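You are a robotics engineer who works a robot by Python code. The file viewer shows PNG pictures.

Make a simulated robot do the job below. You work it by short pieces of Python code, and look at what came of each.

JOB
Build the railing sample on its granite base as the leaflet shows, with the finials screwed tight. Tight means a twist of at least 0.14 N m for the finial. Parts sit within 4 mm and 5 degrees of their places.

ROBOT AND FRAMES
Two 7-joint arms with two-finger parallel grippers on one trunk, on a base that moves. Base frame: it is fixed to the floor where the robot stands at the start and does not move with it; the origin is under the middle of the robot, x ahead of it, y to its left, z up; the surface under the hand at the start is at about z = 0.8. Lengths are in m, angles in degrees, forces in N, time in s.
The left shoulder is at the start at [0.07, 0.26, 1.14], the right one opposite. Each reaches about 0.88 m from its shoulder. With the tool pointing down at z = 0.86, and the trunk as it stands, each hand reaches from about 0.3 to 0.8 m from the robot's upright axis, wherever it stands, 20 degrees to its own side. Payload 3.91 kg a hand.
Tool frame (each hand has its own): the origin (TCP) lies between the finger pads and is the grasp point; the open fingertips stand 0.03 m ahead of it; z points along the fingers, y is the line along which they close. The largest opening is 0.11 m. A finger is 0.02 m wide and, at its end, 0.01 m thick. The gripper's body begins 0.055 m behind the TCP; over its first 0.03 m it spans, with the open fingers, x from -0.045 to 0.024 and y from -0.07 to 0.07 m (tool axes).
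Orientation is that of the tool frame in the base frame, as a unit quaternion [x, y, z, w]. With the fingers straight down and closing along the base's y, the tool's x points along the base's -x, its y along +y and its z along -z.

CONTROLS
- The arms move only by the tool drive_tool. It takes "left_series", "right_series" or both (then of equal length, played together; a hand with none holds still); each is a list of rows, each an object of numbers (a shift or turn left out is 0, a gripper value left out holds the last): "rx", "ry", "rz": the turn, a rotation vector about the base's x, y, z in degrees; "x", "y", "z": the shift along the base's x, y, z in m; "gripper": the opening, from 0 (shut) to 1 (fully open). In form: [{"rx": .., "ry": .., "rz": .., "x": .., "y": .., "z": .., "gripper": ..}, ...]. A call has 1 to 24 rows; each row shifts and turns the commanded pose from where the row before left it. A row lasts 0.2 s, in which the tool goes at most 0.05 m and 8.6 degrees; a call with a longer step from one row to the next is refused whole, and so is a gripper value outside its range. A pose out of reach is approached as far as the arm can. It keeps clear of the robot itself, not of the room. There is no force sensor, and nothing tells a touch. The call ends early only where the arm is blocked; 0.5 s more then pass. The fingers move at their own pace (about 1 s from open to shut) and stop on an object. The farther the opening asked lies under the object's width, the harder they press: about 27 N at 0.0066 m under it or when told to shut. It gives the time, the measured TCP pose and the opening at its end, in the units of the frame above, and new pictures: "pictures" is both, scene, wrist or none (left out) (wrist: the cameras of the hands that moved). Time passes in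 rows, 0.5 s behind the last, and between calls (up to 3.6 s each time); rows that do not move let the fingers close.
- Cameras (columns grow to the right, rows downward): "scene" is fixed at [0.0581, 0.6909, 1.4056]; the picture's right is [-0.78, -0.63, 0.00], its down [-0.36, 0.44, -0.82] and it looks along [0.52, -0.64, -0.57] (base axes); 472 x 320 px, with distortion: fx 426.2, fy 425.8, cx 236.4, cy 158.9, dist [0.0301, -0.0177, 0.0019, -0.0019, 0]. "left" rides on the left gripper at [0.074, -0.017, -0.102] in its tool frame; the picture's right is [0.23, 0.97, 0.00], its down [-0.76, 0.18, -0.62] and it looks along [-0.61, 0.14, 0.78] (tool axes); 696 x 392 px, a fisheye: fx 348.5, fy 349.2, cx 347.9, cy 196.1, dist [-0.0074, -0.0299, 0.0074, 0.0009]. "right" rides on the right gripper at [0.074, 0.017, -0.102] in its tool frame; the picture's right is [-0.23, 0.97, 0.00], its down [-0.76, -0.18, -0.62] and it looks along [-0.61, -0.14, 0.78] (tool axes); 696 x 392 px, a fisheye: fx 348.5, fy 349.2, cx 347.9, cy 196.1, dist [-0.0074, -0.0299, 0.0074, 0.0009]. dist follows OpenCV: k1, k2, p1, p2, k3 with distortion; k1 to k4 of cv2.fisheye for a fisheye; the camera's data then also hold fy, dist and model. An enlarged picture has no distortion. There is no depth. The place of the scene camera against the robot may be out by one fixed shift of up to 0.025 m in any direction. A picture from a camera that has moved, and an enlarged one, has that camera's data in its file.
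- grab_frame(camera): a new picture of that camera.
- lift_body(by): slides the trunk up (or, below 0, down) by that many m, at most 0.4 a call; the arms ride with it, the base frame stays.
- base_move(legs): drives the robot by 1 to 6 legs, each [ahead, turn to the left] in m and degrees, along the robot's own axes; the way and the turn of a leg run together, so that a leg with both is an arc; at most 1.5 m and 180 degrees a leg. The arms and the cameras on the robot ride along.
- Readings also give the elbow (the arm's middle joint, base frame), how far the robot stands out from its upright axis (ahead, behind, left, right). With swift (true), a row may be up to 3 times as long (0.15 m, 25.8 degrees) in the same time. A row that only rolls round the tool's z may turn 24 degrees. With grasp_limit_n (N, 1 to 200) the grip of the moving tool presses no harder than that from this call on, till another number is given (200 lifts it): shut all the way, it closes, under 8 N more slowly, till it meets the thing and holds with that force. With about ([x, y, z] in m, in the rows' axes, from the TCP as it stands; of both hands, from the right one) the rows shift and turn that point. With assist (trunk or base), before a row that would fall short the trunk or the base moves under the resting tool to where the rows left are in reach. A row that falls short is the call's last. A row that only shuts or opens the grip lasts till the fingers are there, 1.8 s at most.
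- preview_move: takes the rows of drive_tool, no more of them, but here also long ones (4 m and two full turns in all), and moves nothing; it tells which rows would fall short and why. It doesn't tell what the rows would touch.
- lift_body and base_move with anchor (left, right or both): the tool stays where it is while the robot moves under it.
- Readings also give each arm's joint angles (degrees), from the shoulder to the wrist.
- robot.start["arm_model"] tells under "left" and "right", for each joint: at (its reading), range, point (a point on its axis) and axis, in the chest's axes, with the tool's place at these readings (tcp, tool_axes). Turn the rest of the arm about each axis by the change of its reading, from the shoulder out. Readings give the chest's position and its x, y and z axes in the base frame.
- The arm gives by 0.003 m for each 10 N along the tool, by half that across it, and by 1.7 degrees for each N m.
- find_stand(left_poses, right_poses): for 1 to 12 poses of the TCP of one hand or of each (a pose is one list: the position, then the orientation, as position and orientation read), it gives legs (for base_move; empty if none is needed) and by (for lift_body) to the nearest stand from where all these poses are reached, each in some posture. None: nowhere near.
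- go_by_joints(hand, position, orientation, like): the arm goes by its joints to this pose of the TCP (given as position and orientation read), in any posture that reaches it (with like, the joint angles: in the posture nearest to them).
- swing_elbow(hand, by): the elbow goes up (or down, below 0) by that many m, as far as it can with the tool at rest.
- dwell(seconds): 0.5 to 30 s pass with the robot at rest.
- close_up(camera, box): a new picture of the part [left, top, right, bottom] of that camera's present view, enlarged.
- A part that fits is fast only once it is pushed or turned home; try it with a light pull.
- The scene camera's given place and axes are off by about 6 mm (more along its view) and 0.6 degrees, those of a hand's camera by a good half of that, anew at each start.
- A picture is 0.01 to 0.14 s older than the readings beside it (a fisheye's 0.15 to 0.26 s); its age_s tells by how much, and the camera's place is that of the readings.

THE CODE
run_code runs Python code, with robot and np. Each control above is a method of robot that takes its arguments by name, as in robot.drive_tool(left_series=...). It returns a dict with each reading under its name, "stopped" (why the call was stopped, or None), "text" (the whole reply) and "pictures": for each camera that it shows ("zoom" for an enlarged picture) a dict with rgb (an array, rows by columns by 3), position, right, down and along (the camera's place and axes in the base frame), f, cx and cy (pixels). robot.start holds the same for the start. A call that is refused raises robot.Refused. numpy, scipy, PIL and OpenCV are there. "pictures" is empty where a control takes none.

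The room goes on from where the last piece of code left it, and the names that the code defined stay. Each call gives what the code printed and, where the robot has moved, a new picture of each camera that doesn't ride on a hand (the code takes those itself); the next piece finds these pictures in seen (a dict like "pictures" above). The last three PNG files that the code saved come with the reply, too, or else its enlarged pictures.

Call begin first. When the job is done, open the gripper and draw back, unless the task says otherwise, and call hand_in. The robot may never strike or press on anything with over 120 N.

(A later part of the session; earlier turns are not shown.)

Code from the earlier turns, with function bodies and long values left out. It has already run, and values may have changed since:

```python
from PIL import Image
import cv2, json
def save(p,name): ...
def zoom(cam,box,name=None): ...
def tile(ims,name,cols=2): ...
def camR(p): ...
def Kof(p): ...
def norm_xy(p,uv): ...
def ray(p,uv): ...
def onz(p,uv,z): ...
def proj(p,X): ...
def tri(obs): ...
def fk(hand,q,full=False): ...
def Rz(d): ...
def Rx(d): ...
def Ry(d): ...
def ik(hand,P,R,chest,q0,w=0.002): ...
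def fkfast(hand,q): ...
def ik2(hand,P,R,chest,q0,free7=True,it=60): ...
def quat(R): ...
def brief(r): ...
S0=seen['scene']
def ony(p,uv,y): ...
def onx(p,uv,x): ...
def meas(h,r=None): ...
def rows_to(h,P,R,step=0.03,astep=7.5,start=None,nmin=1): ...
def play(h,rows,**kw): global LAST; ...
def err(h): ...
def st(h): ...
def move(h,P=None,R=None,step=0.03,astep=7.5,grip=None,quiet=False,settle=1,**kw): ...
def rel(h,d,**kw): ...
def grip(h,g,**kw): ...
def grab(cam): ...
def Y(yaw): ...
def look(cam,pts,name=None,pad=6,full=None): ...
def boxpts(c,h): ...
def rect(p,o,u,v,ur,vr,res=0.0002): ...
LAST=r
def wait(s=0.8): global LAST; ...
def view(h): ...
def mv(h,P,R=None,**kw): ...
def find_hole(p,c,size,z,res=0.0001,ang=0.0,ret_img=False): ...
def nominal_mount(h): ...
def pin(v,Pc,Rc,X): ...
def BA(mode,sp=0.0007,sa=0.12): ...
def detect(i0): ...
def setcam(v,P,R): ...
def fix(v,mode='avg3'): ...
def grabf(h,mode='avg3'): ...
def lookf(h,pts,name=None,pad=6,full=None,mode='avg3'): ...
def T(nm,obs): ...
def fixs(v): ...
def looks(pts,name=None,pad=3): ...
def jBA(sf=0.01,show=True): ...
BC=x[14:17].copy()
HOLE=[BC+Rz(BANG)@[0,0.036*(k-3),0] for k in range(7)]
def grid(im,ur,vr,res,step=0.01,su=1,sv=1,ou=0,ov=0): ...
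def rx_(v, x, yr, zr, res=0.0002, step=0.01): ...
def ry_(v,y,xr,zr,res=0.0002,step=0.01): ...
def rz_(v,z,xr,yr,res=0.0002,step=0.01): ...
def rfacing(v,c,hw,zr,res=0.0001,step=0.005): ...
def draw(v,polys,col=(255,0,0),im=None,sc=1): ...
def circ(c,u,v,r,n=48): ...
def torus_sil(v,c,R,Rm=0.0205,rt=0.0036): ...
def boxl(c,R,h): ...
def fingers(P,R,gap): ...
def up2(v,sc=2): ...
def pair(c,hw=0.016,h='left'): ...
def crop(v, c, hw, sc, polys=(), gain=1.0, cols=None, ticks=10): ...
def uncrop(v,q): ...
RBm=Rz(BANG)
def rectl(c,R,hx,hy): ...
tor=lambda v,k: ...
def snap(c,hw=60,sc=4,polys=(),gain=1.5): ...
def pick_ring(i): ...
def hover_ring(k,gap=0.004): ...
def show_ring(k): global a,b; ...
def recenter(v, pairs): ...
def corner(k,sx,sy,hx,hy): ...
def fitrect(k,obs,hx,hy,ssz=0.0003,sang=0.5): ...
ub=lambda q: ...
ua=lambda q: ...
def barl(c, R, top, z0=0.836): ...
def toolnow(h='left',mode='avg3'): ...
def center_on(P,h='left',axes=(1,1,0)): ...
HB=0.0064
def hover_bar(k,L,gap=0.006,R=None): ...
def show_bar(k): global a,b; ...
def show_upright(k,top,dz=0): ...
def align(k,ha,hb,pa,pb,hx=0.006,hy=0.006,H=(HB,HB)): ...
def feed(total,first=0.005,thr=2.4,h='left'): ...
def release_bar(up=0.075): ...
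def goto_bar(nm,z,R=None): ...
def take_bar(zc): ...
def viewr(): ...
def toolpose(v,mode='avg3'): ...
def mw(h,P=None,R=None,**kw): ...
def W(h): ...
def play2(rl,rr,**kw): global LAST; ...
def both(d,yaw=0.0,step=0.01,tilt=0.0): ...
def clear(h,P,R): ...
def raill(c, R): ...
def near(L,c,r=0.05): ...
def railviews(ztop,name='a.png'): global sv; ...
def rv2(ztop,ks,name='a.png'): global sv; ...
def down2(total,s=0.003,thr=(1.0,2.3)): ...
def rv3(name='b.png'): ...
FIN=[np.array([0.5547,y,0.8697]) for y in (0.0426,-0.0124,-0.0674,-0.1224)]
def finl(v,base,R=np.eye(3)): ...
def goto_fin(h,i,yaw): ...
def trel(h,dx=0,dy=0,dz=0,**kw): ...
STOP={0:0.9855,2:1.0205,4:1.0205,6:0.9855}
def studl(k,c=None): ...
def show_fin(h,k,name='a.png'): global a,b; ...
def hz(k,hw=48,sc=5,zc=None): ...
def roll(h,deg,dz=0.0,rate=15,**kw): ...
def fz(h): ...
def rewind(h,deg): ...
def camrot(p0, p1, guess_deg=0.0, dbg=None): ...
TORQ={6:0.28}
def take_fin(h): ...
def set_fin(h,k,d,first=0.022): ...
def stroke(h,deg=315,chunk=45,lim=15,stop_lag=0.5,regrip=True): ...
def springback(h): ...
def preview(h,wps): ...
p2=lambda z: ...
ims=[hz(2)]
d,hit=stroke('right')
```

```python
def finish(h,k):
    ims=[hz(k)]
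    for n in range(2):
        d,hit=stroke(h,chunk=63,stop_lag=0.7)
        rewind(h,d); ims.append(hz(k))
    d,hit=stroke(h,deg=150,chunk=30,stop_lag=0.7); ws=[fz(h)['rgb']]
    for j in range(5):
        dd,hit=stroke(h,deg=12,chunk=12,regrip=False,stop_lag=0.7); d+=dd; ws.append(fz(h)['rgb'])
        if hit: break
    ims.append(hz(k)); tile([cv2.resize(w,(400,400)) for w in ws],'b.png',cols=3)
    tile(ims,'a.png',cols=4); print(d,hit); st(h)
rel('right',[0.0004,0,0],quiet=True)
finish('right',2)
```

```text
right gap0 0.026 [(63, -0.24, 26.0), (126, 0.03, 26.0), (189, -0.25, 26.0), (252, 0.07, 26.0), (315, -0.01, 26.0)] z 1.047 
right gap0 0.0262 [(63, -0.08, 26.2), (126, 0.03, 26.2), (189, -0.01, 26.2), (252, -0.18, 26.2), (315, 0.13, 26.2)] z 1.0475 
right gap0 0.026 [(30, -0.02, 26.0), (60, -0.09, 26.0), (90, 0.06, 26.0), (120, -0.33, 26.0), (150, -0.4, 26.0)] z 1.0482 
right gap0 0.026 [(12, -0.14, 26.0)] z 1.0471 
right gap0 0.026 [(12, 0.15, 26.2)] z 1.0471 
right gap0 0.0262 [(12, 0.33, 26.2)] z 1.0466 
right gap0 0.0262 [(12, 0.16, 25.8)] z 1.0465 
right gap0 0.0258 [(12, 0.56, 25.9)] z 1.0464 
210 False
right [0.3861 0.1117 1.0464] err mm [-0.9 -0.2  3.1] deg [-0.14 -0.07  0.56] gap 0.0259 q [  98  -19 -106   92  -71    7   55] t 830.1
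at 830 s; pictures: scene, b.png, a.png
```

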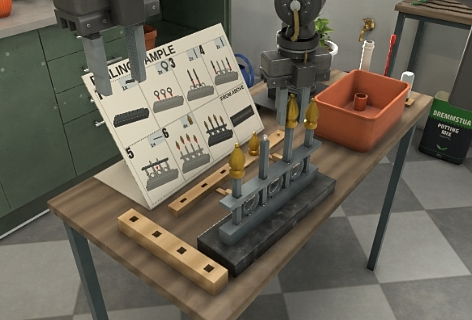

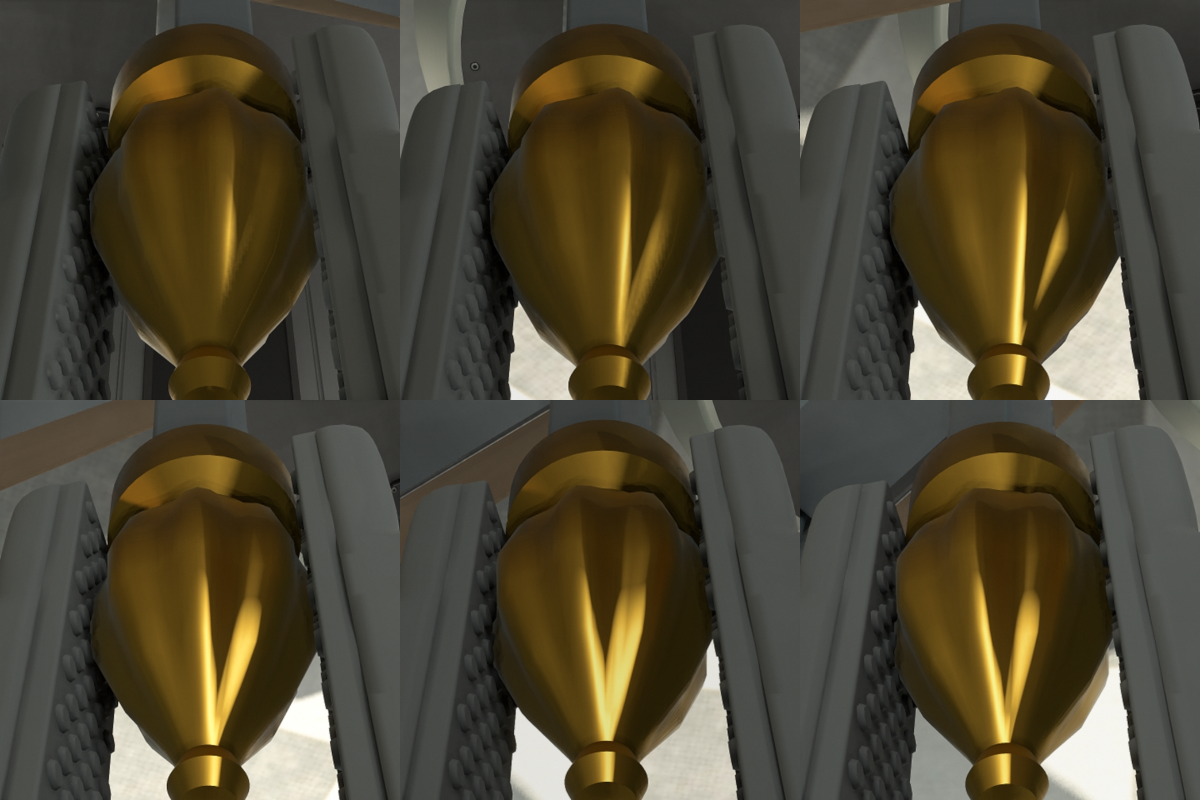

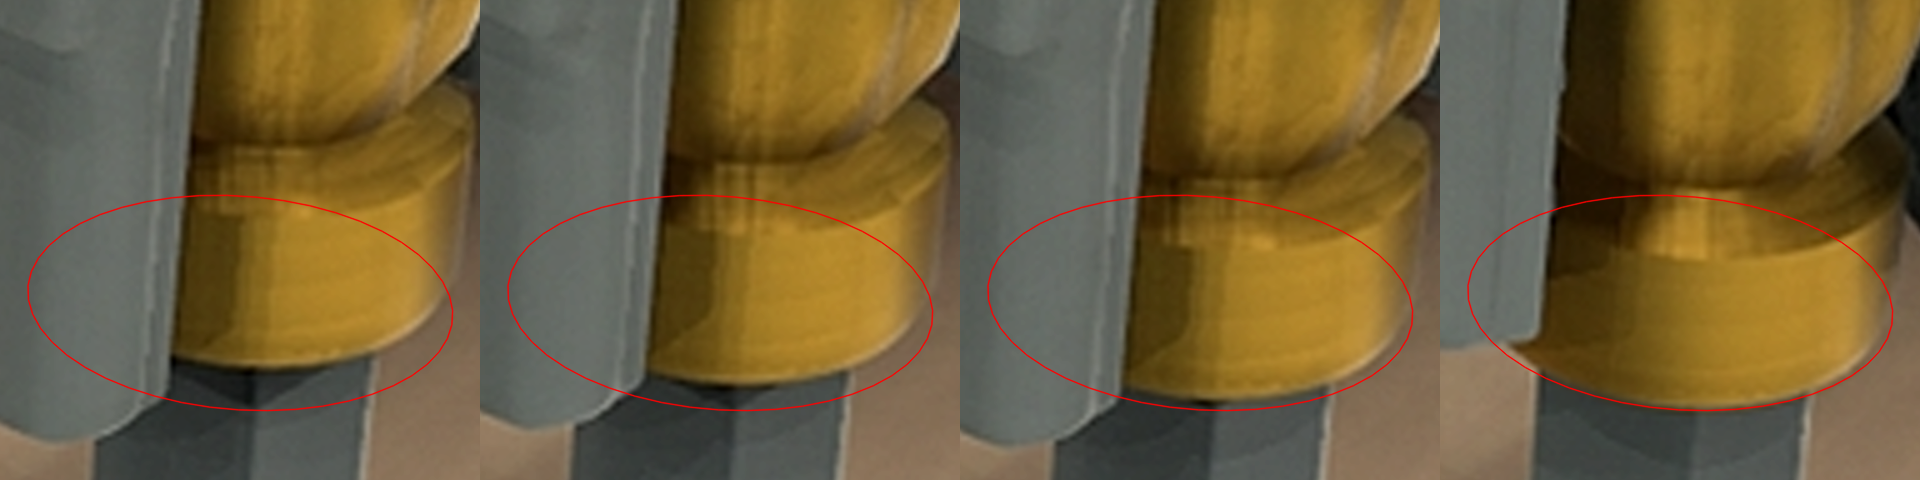

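```python
TORQ[2]=springback('right')
grip('right',0.40); rel('right',[0,0,0.10],step=0.015,quiet=True); mw('right',[0.42,-0.05,1.16],Y(120)); mw('right',[0.45,-0.27,1.18],Y(90))
mw('left',[0.48,0.20,1.16],Y(250)); 
f2=FIN[1]
preview('left',[([0.53,f2[1],1.10],Y(292.5)),([f2[0],f2[1],0.98],Y(292.5)),([f2[0],f2[1],0.84],Y(292.5))])
```

```text
spring back [-0.0487  0.0013 -0.4724] 8 torque 0.278 reading 0.58
right [0.386  0.1119 1.0457] err mm [-1.  -0.   2.4] deg [-0.21 -0.29 -0.02] gap 0.0439 q [  98  -19 -106   92  -71    6   56] t 832.5
every row is in reach
at 842 s; pictures: scene
```

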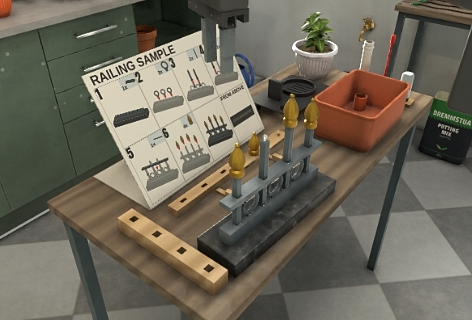

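```python
chest=np.array(LAST['chest position'])
for q in ([78,-6,-125,56,-55,8,90],):
    print(fkfast('left',q)[3][2:]+chest)
q,e,m=ik2('left',np.array([f2[0],f2[1],0.8427]),Y(292.5),chest,[78,-6,-125,56,-55,8,90]); pt=fkfast('left',q)[3]+chest; print(q.round(),m); print(pt[2:])
pts=np.concatenate([np.linspace(pt[i],pt[i+1],20) for i in (2,3,4,5)])
for k,t in ((0,1.0375),(2,1.0725),(4,1.0205),(6,1.0375)):
    D=np.linalg.norm(pts-np.array([HOLE[k][0],HOLE[k][1],t]),axis=1); print(k,D.min().round(3),pts[D.argmin()])
```

```text
[[0.18   0.2488 1.3161]
 [0.4314 0.1958 1.2446]
 [0.5471 0.0369 1.1173]
 [0.5567 0.0406 1.0405]
 [0.5565 0.0403 0.9855]]
[  72.  -15. -116.   38.  -63.    5.   81.] 8.327352071892854
[[ 0.1737  0.2319  1.3049]
 [ 0.4058  0.1379  1.213 ]
 [ 0.549  -0.016   1.1099]
 [ 0.5547 -0.0124  1.0327]
 [ 0.5547 -0.0124  0.9777]]
0 0.158 [0.4812 0.0569 1.1587]
2 0.128 [0.4435 0.0974 1.1859]
4 0.193 [0.4359 0.1055 1.1913]
6 0.211 [0.4058 0.1379 1.213 ]
at 842 s; pictures: none, as the robot has not moved
```

```python
mw('left',[0.51,0.06,1.15],Y(292.5))
goto_fin('left',1,292.5)
```

```text
corrected [-1.   0.7 -0. ]
corrected [0.5 0.4 2.5]
left [ 0.5561 -0.0133  0.8414] err mm [ 3.6 -2.4 -3.8] deg [-0.1   0.06 -0.17] gap 0.0445 q [  74  -15 -125   41  -58   11   87] t 853.4
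[ 0.5549 -0.0129  0.8428] [ 0.5547 -0.0124  0.8697]
at 853 s; pictures: scene, a.png
```

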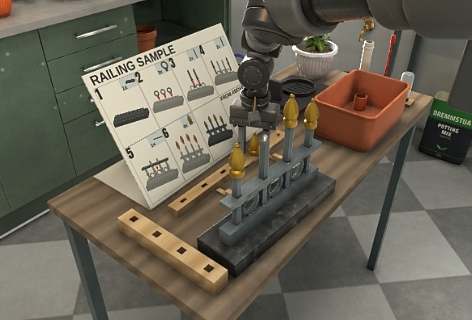

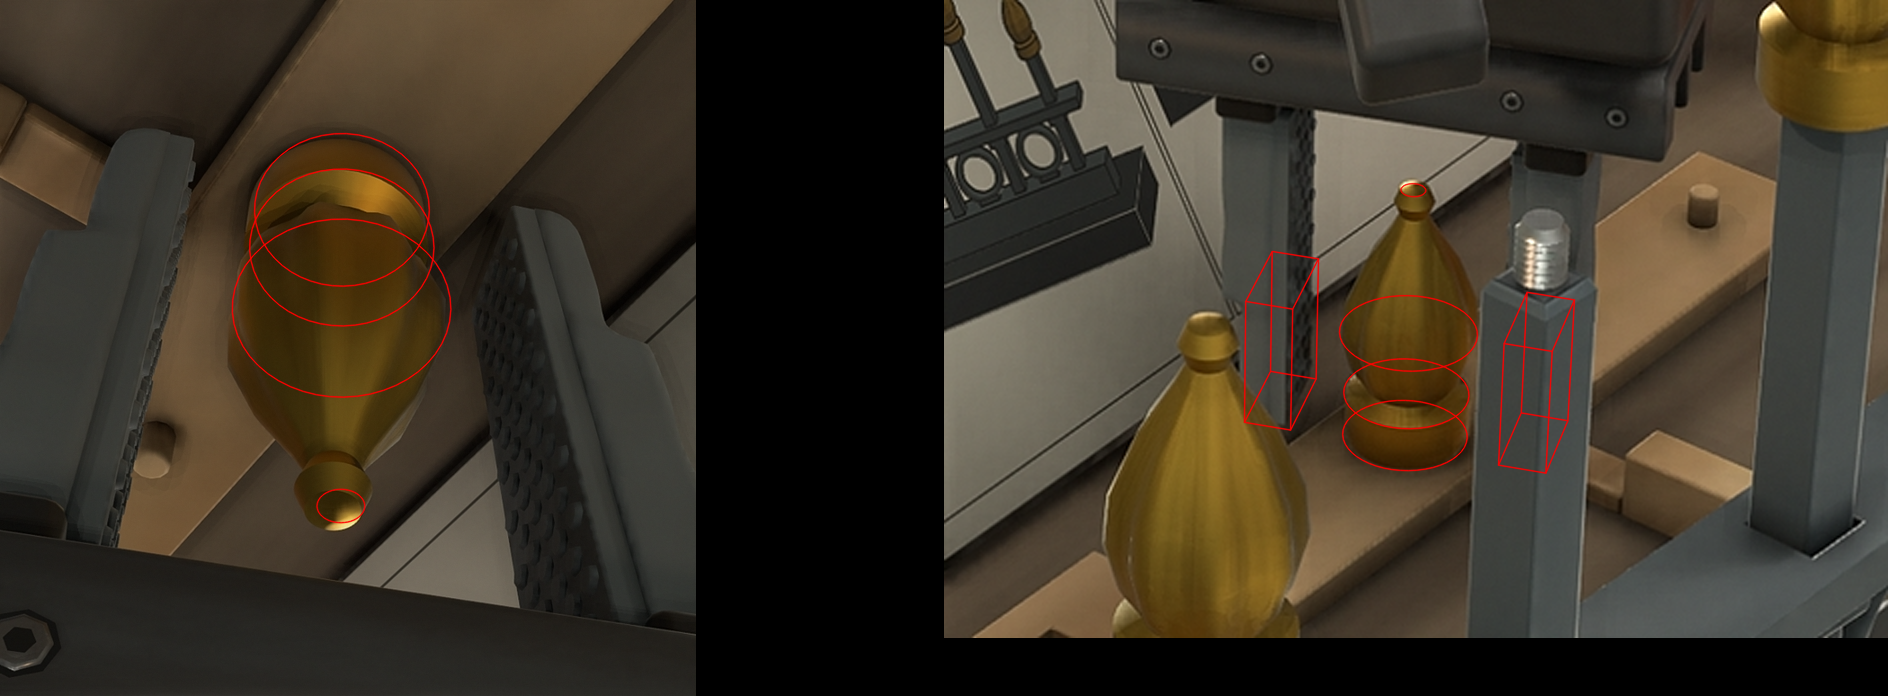

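```python
trel('left',0,-0.0006); take_fin('left')
mw('left',[0.49,0.183,1.13],Y(310)); mw('left',[HOLE[4][0],HOLE[4][1],1.13],Y(329))
mw('left',[HOLE[4][0],HOLE[4][1],1.08],step=0.012); wait(0.8); center_on(HOLE[4],'left'); st('left'); show_fin('left',4)
```

```text
left [ 0.5555 -0.0131  0.8418] err mm [ 3.5 -2.  -3.4] deg [-0.1   0.06 -0.17] gap 0.0312 q [  74  -15 -125   41  -58   11   87] t 854.6
left [ 0.5557 -0.0127  0.8421] err mm [ 3.7 -1.6 -3.1] deg [-0.1   0.06 -0.17] gap 0.0261 q [  74  -15 -125   41  -58   11   87] t 855.4
left [ 0.5551 -0.0128  0.8715] err mm [ 3.1 -1.7 -3.7] deg [-0.1   0.06 -0.17] gap 0.0261 q [  77  -13 -121   48  -60    9   89] t 857.8
corrected [-0.7  0.9 -0. ]
left [0.3913 0.1816 1.075 ] err mm [ 2.7 -2.7 -5. ] deg [ 0.06  0.22 -0.1 ] gap 0.0261 q [ 106   26 -112  133  -70    1  163] t 869.2
tool [0.3912 0.1825 1.0773] hole [0.3909 0.183  0.8667]
at 869 s; pictures: scene, a.png
```

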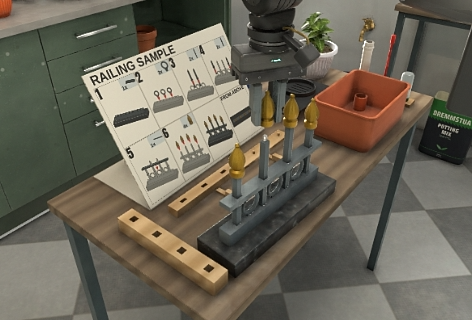

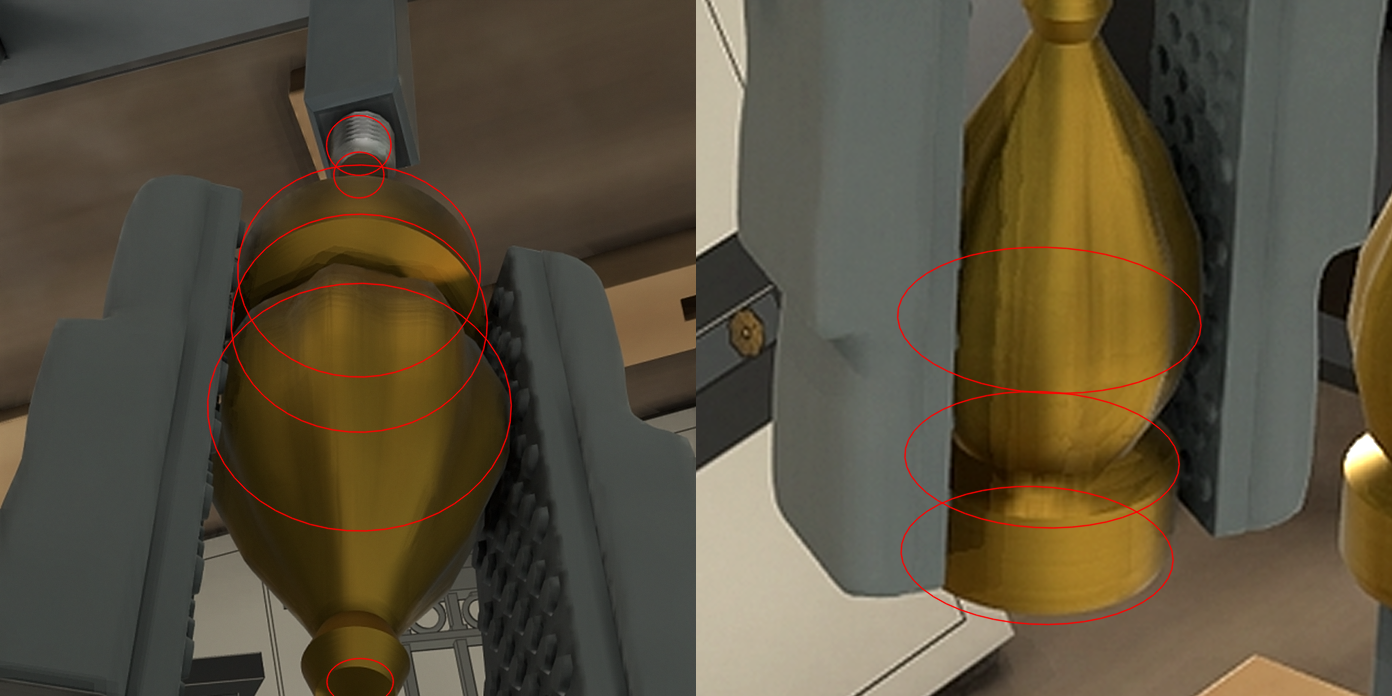

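```python
set_fin('left',4,(-0.0002,0.0),first=0.021)
```

```text
left [0.3908 0.181  1.057 ] err mm [ 2.4 -3.3 -2. ] deg [ 0.06  0.22 -0.1 ] gap 0.0261 q [ 104   26 -113  132  -69   -2  162] t 871.1
left [0.3904 0.1814 1.0547] err mm [ 2.  -2.9 -2.3] deg [ 0.06  0.22 -0.1 ] gap 0.0261 q [ 103   26 -113  132  -69   -2  162] t 872.3
left [0.3907 0.1823 1.0521] err mm [ 2.3 -2.  -2.9] deg [ 0.06  0.22 -0.1 ] gap 0.0261 q [ 103   26 -113  132  -69   -3  162] t 873.6
left [0.3923 0.1827 1.0506] err mm [ 3.9 -1.6 -2.4] deg [ 0.06  0.22 -0.1 ] gap 0.0261 q [ 103   26 -114  131  -69   -3  162] t 874.9
left [0.3918 0.1831 1.0506] err mm [ 3.4 -1.2 -0.4] deg [ 0.    0.   -0.07] gap 0.0261 q [ 102   26 -114  131  -69   -3  162] t 876.0
at 876 s; pictures: scene, a.png
```

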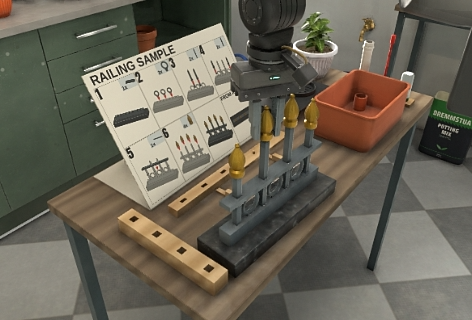

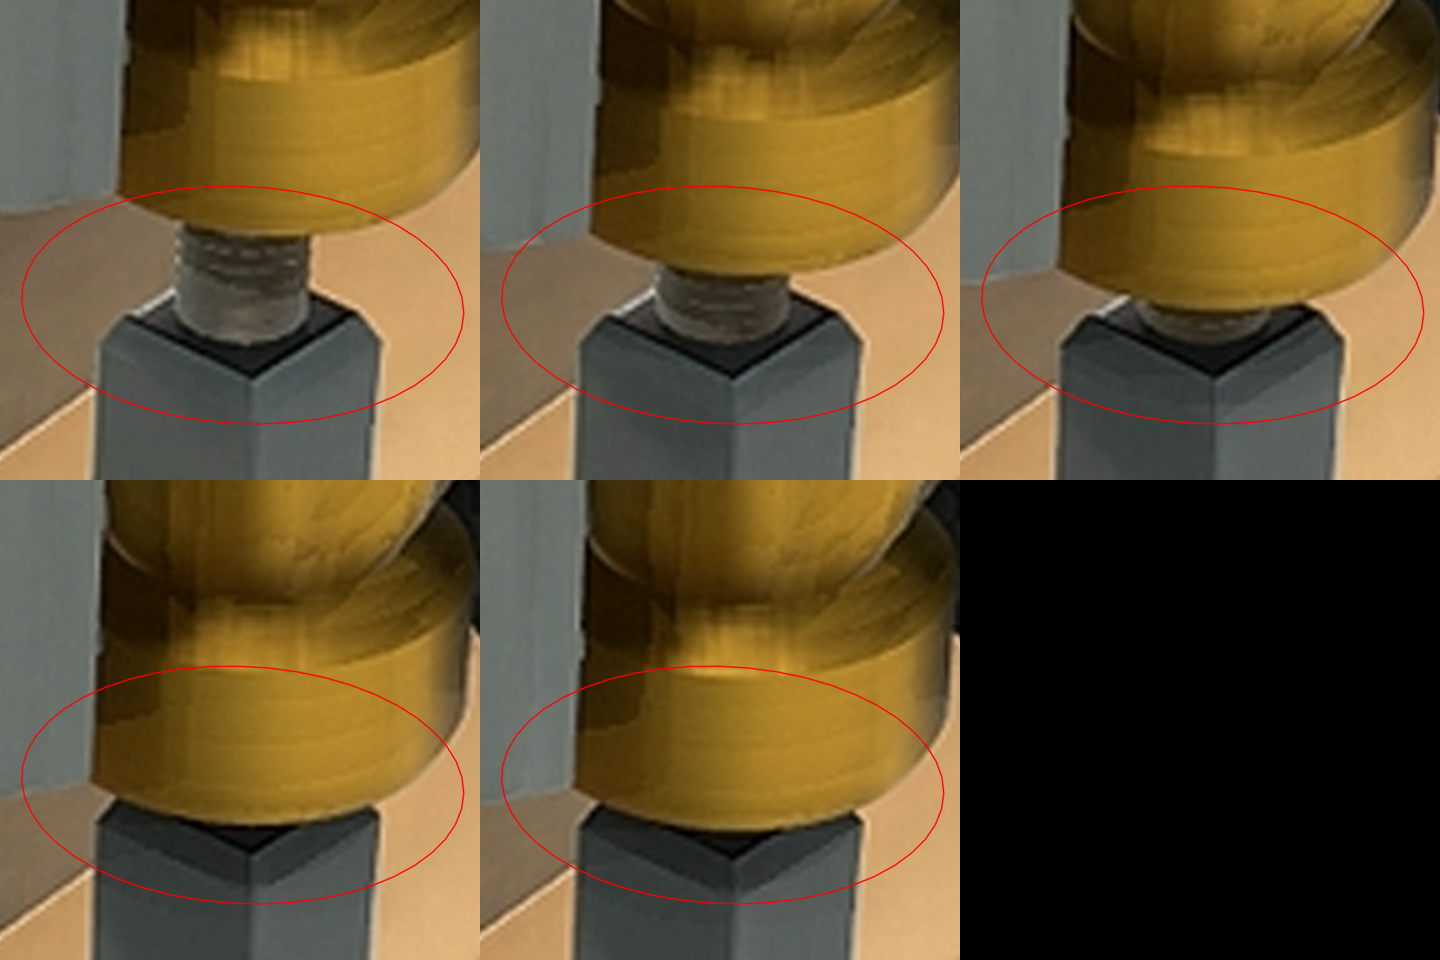

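```python
rel('left',[0,0,0.0003],quiet=True); wait(0.5); ims=[hz(4)]
roll('left',-315,-0.001); wait(0.6); st('left')
rel('left',[0,0,0.0008],quiet=True); rewind('left',315); ims.append(hz(4)); st('left')
d,hit=stroke('left',stop_lag=0.7); rewind('left',d); ims.append(hz(4)); st('left')
tile(ims,'a.png',cols=3); show_fin('left',4,'b.png')
```

```text
left [0.3924 0.182  1.0485] err mm [ 4.  -2.3 -1.8] deg [0.1  0.13 0.01] gap 0.0261 q [ 103   25 -116  131  -67   -4 -154] t 882.2
left [0.3925 0.1829 1.0496] err mm [ 4.1 -1.4 -2. ] deg [-0.03 -0.11 -0.21] gap 0.0424 q [ 102   26 -114  131  -69   -4  161] t 888.5
left gap0 0.0262 [(45, -0.28, 26.2), (90, -0.18, 26.2), (135, -0.33, 26.2), (180, -0.21, 26.2), (225, -0.35, 26.2), (270, -0.18, 26.2), (315, -0.22, 26.2)] z 1.0497 
left [0.3911 0.1813 1.0473] err mm [ 2.7 -3.  -3.2] deg [ 0.    0.   -0.21] gap 0.0422 q [ 102   25 -115  131  -68   -4  161] t 907.2
tool [0.3908 0.182  1.0487] hole [0.3909 0.183  0.8667]
at 907 s; pictures: scene, a.png, b.png
```

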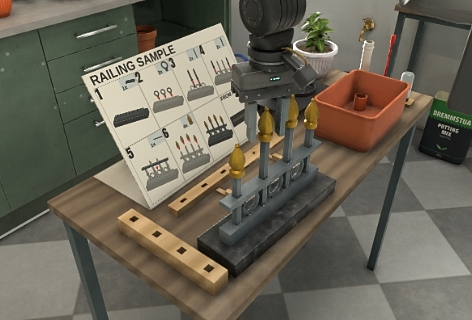

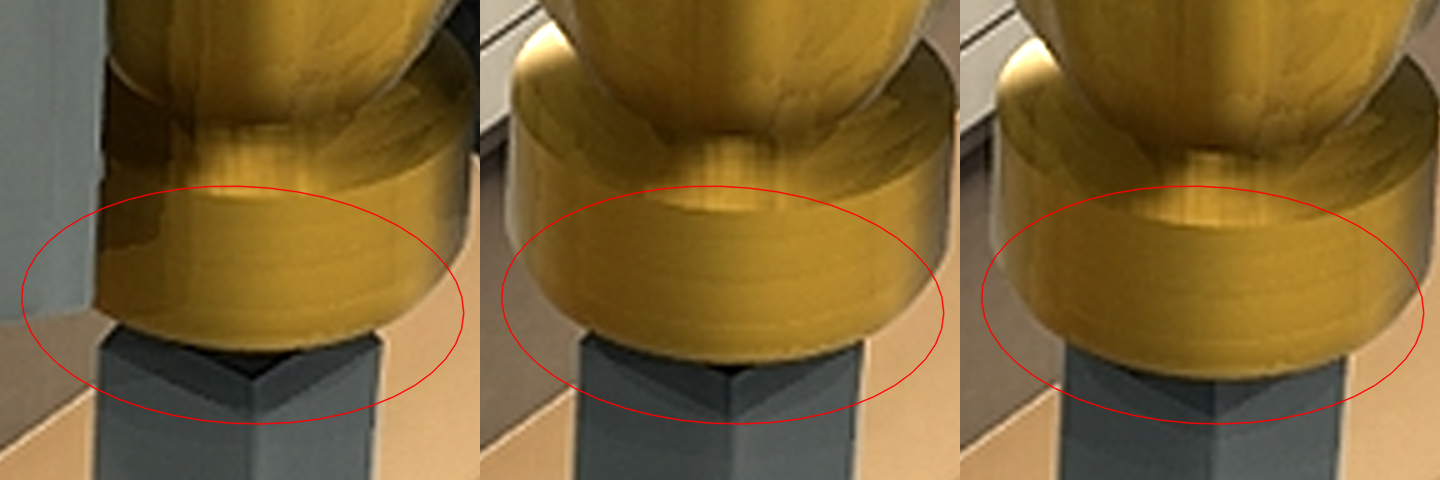

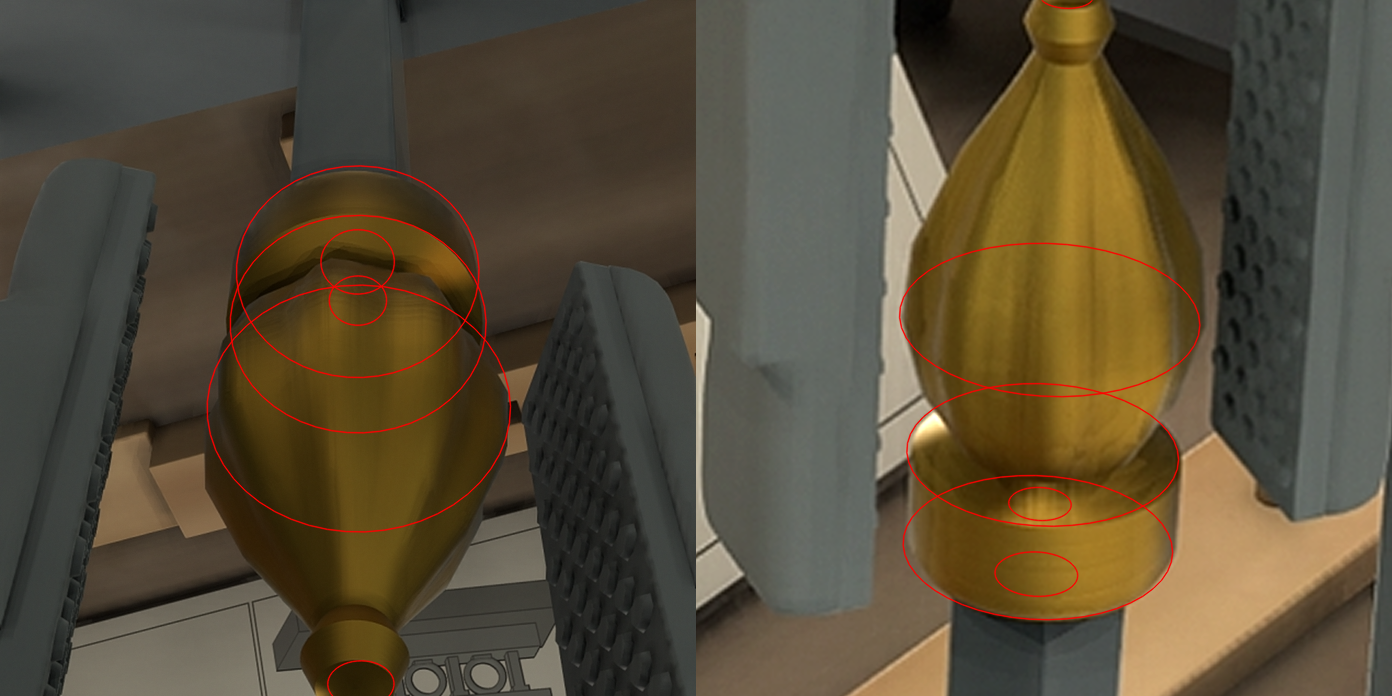

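```python
finish('left',4)
```

```text
left gap0 0.026 [(63, -0.13, 26.0), (126, -0.16, 26.0), (189, -0.13, 26.0), (252, -0.07, 26.0), (315, 0.14, 26.0)] z 1.0449 
left gap0 0.0263 [(63, -0.3, 26.3), (126, -0.04, 26.3), (189, -0.24, 26.3), (252, 0.02, 26.3), (315, 0.02, 26.3)] z 1.0456 
left gap0 0.026 [(30, -0.18, 26.0), (60, -0.3, 26.0), (90, -0.59, 26.0), (120, 0.07, 26.0), (150, -0.38, 26.0)] z 1.0472 
left gap0 0.026 [(12, 0.03, 26.0)] z 1.0472 
left gap0 0.026 [(12, 0.04, 25.4)] z 1.0471 
left gap0 0.0254 [(12, 0.17, 25.6)] z 1.047 
left gap0 0.0256 [(12, 0.23, 26.1)] z 1.047 
left gap0 0.0261 [(12, -0.08, 26.2)] z 1.0471 
210 False
left [0.3913 0.1831 1.0471] err mm [ 2.9 -1.2  0. ] deg [ 0.26 -0.02 -0.08] gap 0.0262 q [ 103   25 -115  131  -68   -3  -48] t 963.2
at 963 s; pictures: scene, b.png, a.png
```

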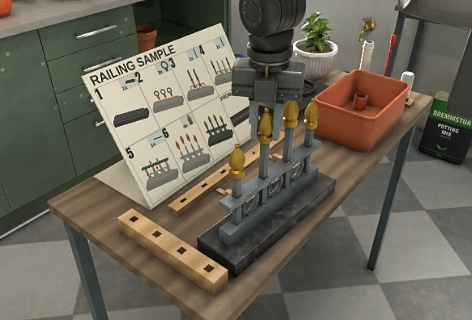

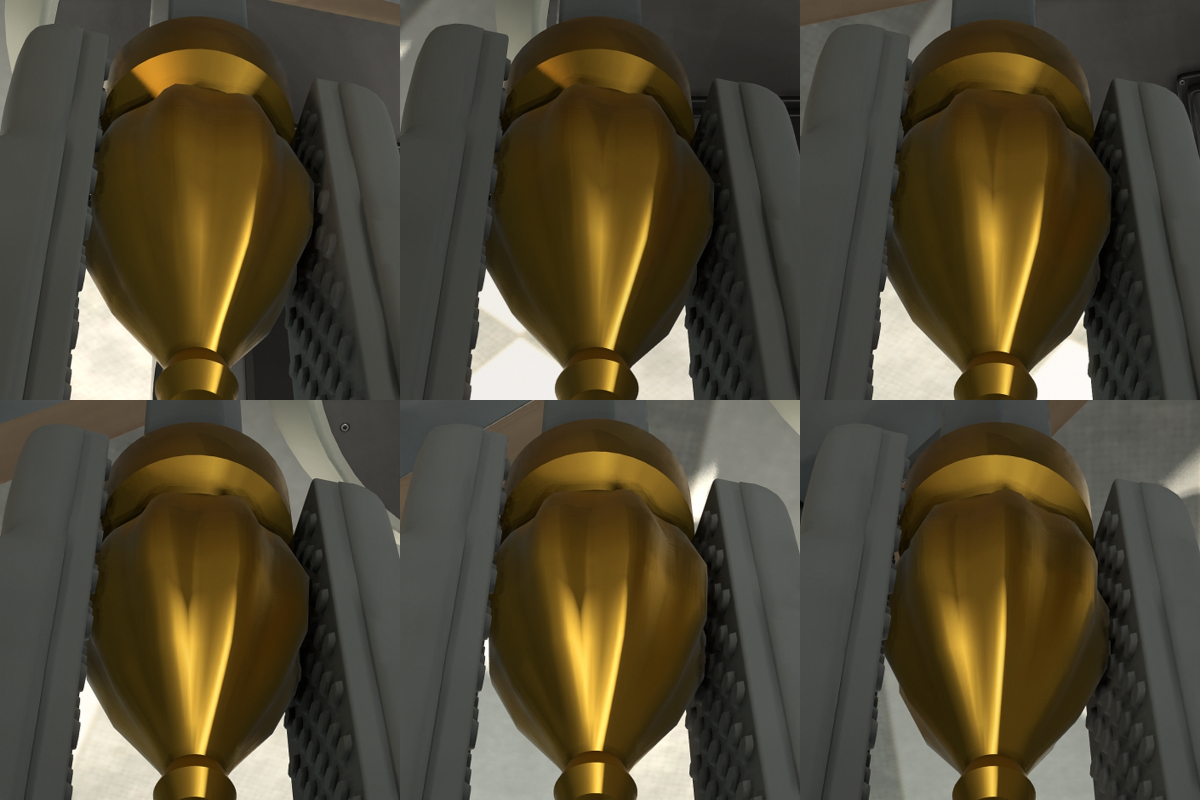

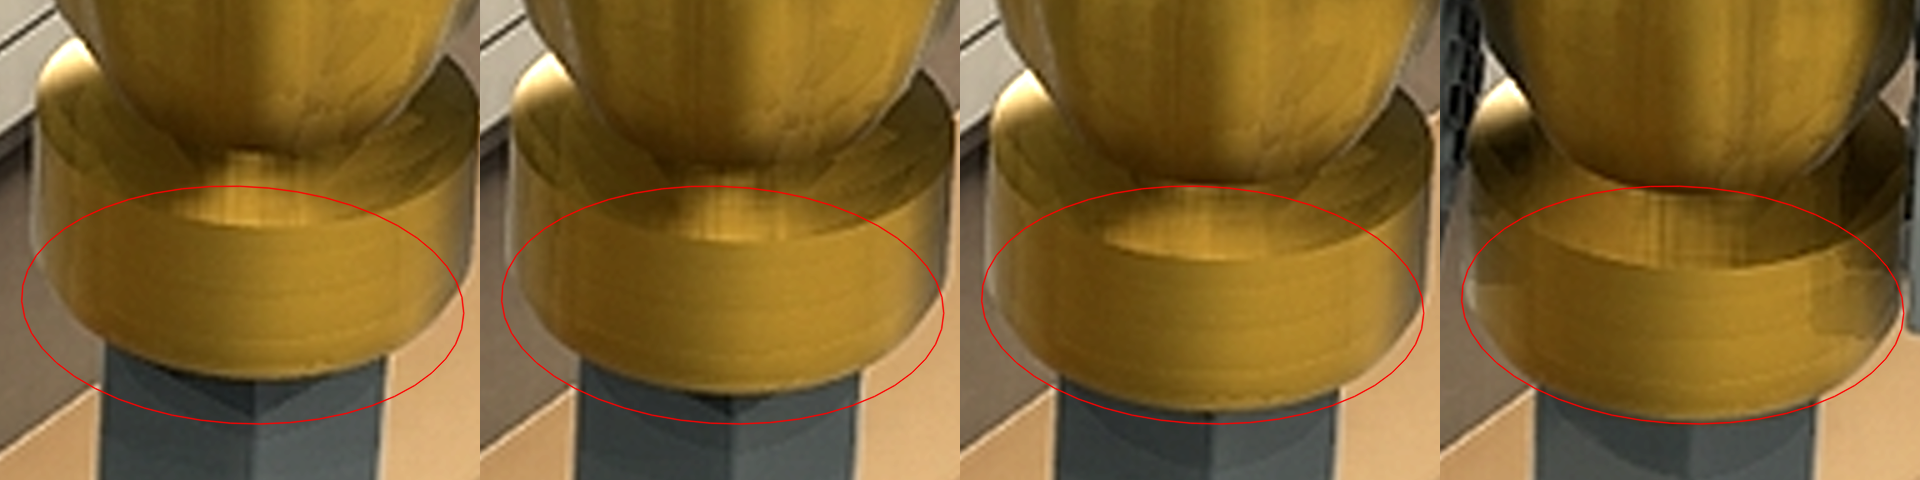

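```python
TORQ[4]=springback('left'); print(TORQ)
```

```text
spring back [ 0.0097  0.0293 -0.0351] 32 torque 0.021 reading 0.0
{6: 0.28, 0: np.float64(0.28883473772057267), 2: np.float64(0.2778543354439179), 4: np.float64(0.020663849214675404)}
at 965 s; pictures: scene
```

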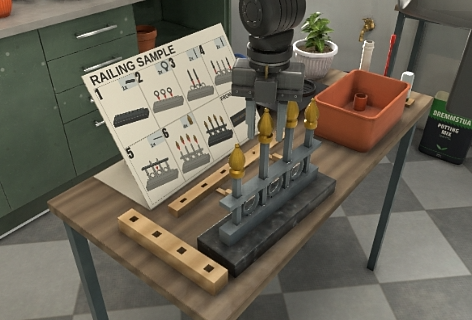

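```python
def retighten(h,k,n=6,step=2.0,lim=15):
    s0=hz(k,hw=100,sc=3,zc=STOP[k]+0.015)
    play(h,[{'gripper':0.28}]); play(h,[{'gripper':0.0}],grasp_limit_n=lim); wait(1.0)
    prev=grabf(h); tot=0; cmd=0
    for j in range(n):
        roll(h,-step); wait(0.8); p=grabf(h); rv,m=camrot(prev,p,-step); tot+=rv[2]; cmd-=step; prev=p
        print(cmd,'lag',round(tot-cmd,3),'Nm',round((tot-cmd)/1.7,3),m,'reading',err(h)[1][2].round(2),LAST[h+'_finger_gap'])
    t=springback(h); s1=hz(k,hw=100,sc=3,zc=STOP[k]+0.015); tile([s0,s1],'a.png'); return t
TORQ[4]=retighten('left',4)
```

```text
-2.0 lag -0.084 Nm -0.049 18 reading -0.18 0.0261
-4.0 lag 0.159 Nm 0.094 38 reading -0.09 0.0257
-6.0 lag 0.356 Nm 0.21 41 reading 0.16 0.0258
-8.0 lag 0.205 Nm 0.12 17 reading -0.06 0.0256
-10.0 lag 0.415 Nm 0.244 30 reading -0.04 0.0256
-12.0 lag 0.375 Nm 0.221 76 reading 0.09 0.0257
spring back [ 0.0812  0.0163 -0.2919] 85 torque 0.172 reading 0.25
at 977 s; pictures: scene, a.png
```

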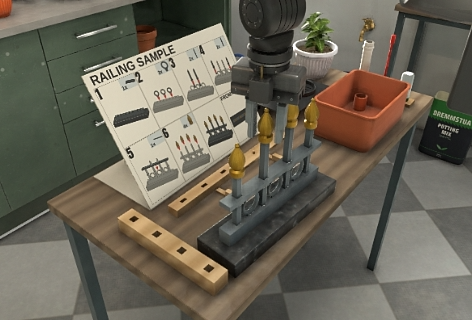

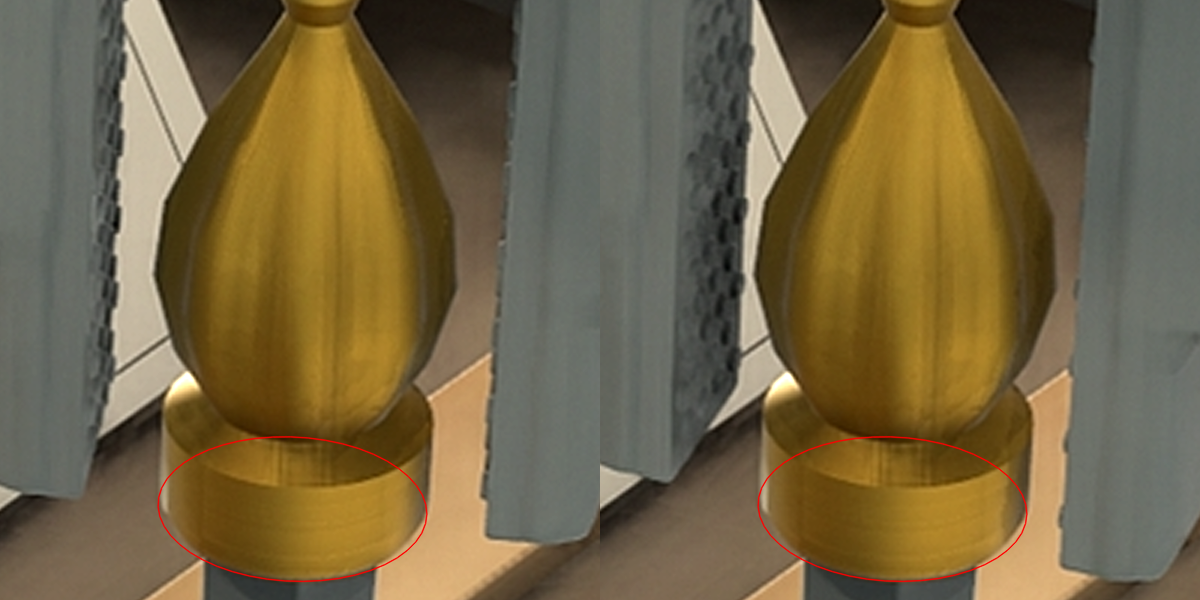

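```python
TORQ[4]=retighten('left',4,n=7,step=2.0,lim=20); print(TORQ)
```

```text
-2.0 lag 0.454 Nm 0.267 121 reading 0.27 0.0261
-4.0 lag 0.563 Nm 0.331 67 reading 0.24 0.026
-6.0 lag 0.525 Nm 0.309 87 reading 0.28 0.0261
-8.0 lag 0.543 Nm 0.32 108 reading 0.17 0.0262
-10.0 lag 0.539 Nm 0.317 85 reading 0.13 0.0261
-12.0 lag 0.495 Nm 0.291 79 reading 0.11 0.0265
-14.0 lag 0.456 Nm 0.268 64 reading 0.08 0.0265
spring back [-0.0259  0.0018 -0.2906] 155 torque 0.171 reading 0.32
{6: 0.28, 0: np.float64(0.28883473772057267), 2: np.float64(0.2778543354439179), 4: np.float64(0.1709692975461747)}
at 991 s; pictures: scene, a.png
```

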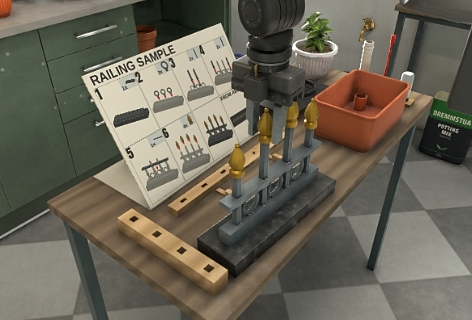

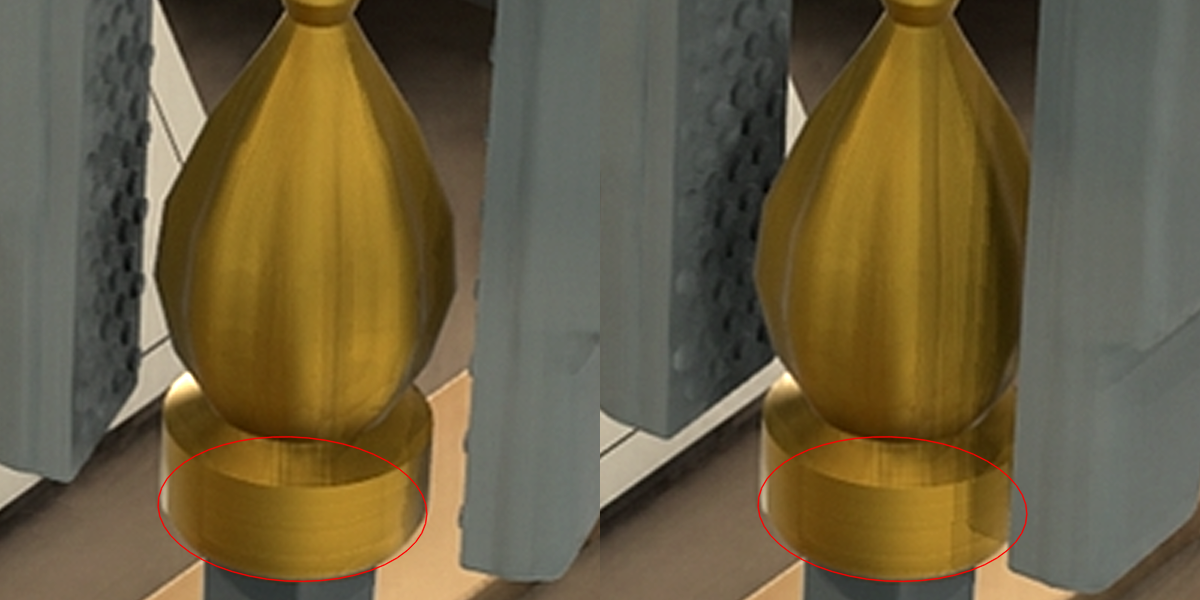

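```python
grip('left',0.40); rel('left',[0,0,0.11],step=0.015,quiet=True)
mw('left',[0.47,0.16,1.19],Y(180),grip=1.0); wait(0.8)
L=raill([BC[0],BC[1],0.9307],RBm)
for k in (0,2,4,6): L+=finl(None,[HOLE[k][0],HOLE[k][1],STOP[k]-0.008])
a=lookf('left',boxpts([0.39,0.147,0.96],[0.01,0.14,0.10])); Image.fromarray(draw(a,L,im=up2(a),sc=2)).save('b.png')
mw('left',[0.42,0.36,1.30],Y(180)); play('right',[{'gripper':1.0}],grasp_limit_n=200); mw('right',[0.42,-0.28,1.28]); wait(1.0)
v=looks(boxpts([0.39,0.147,0.955],[0.01,0.14,0.115]))
L2=L+sum([tor(v,k) for k in (1,3,5)],[])+sum([rectl(HOLE[k],RBm,HB,HB) for k in (0,2,4,6)],[])
Image.fromarray(draw(v,L2,im=up2(v,3),sc=3)).save('a.png')
S1=grab('scene'); df=np.abs(cv2.GaussianBlur(S1['rgb'],(0,0),1).astype(int)-cv2.GaussianBlur(S0['rgb'],(0,0),1)).max(2)
tile([S0['rgb'],S1['rgb'],np.repeat(np.clip(df*5,0,255).astype(np.uint8)[...,None],3,2)],'c.png',cols=3)
st('left'); st('right')
```

```text
left [0.3913 0.1838 1.0464] err mm [ 2.9 -0.5 -0.7] deg [-0.    0.16 -0.25] gap 0.0444 q [ 103   26 -115  131  -68   -4  -75] t 992.0
left [0.4215 0.3569 1.3002] err mm [ 3.1 -3.5  0.2] deg [ 0.   -0.11  0.  ] gap 0.11 q [ 150   45 -131  119  -78   37  -28] t 1003.4
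right [ 0.4168 -0.282   1.2825] err mm [-3. -2.  3.] deg [ 0.    0.   -0.08] gap 0.1102 q [ 143   40 -120  124  -73   36   80] t 1003.4
at 1003 s; pictures: scene, b.png, a.png, c.png
```

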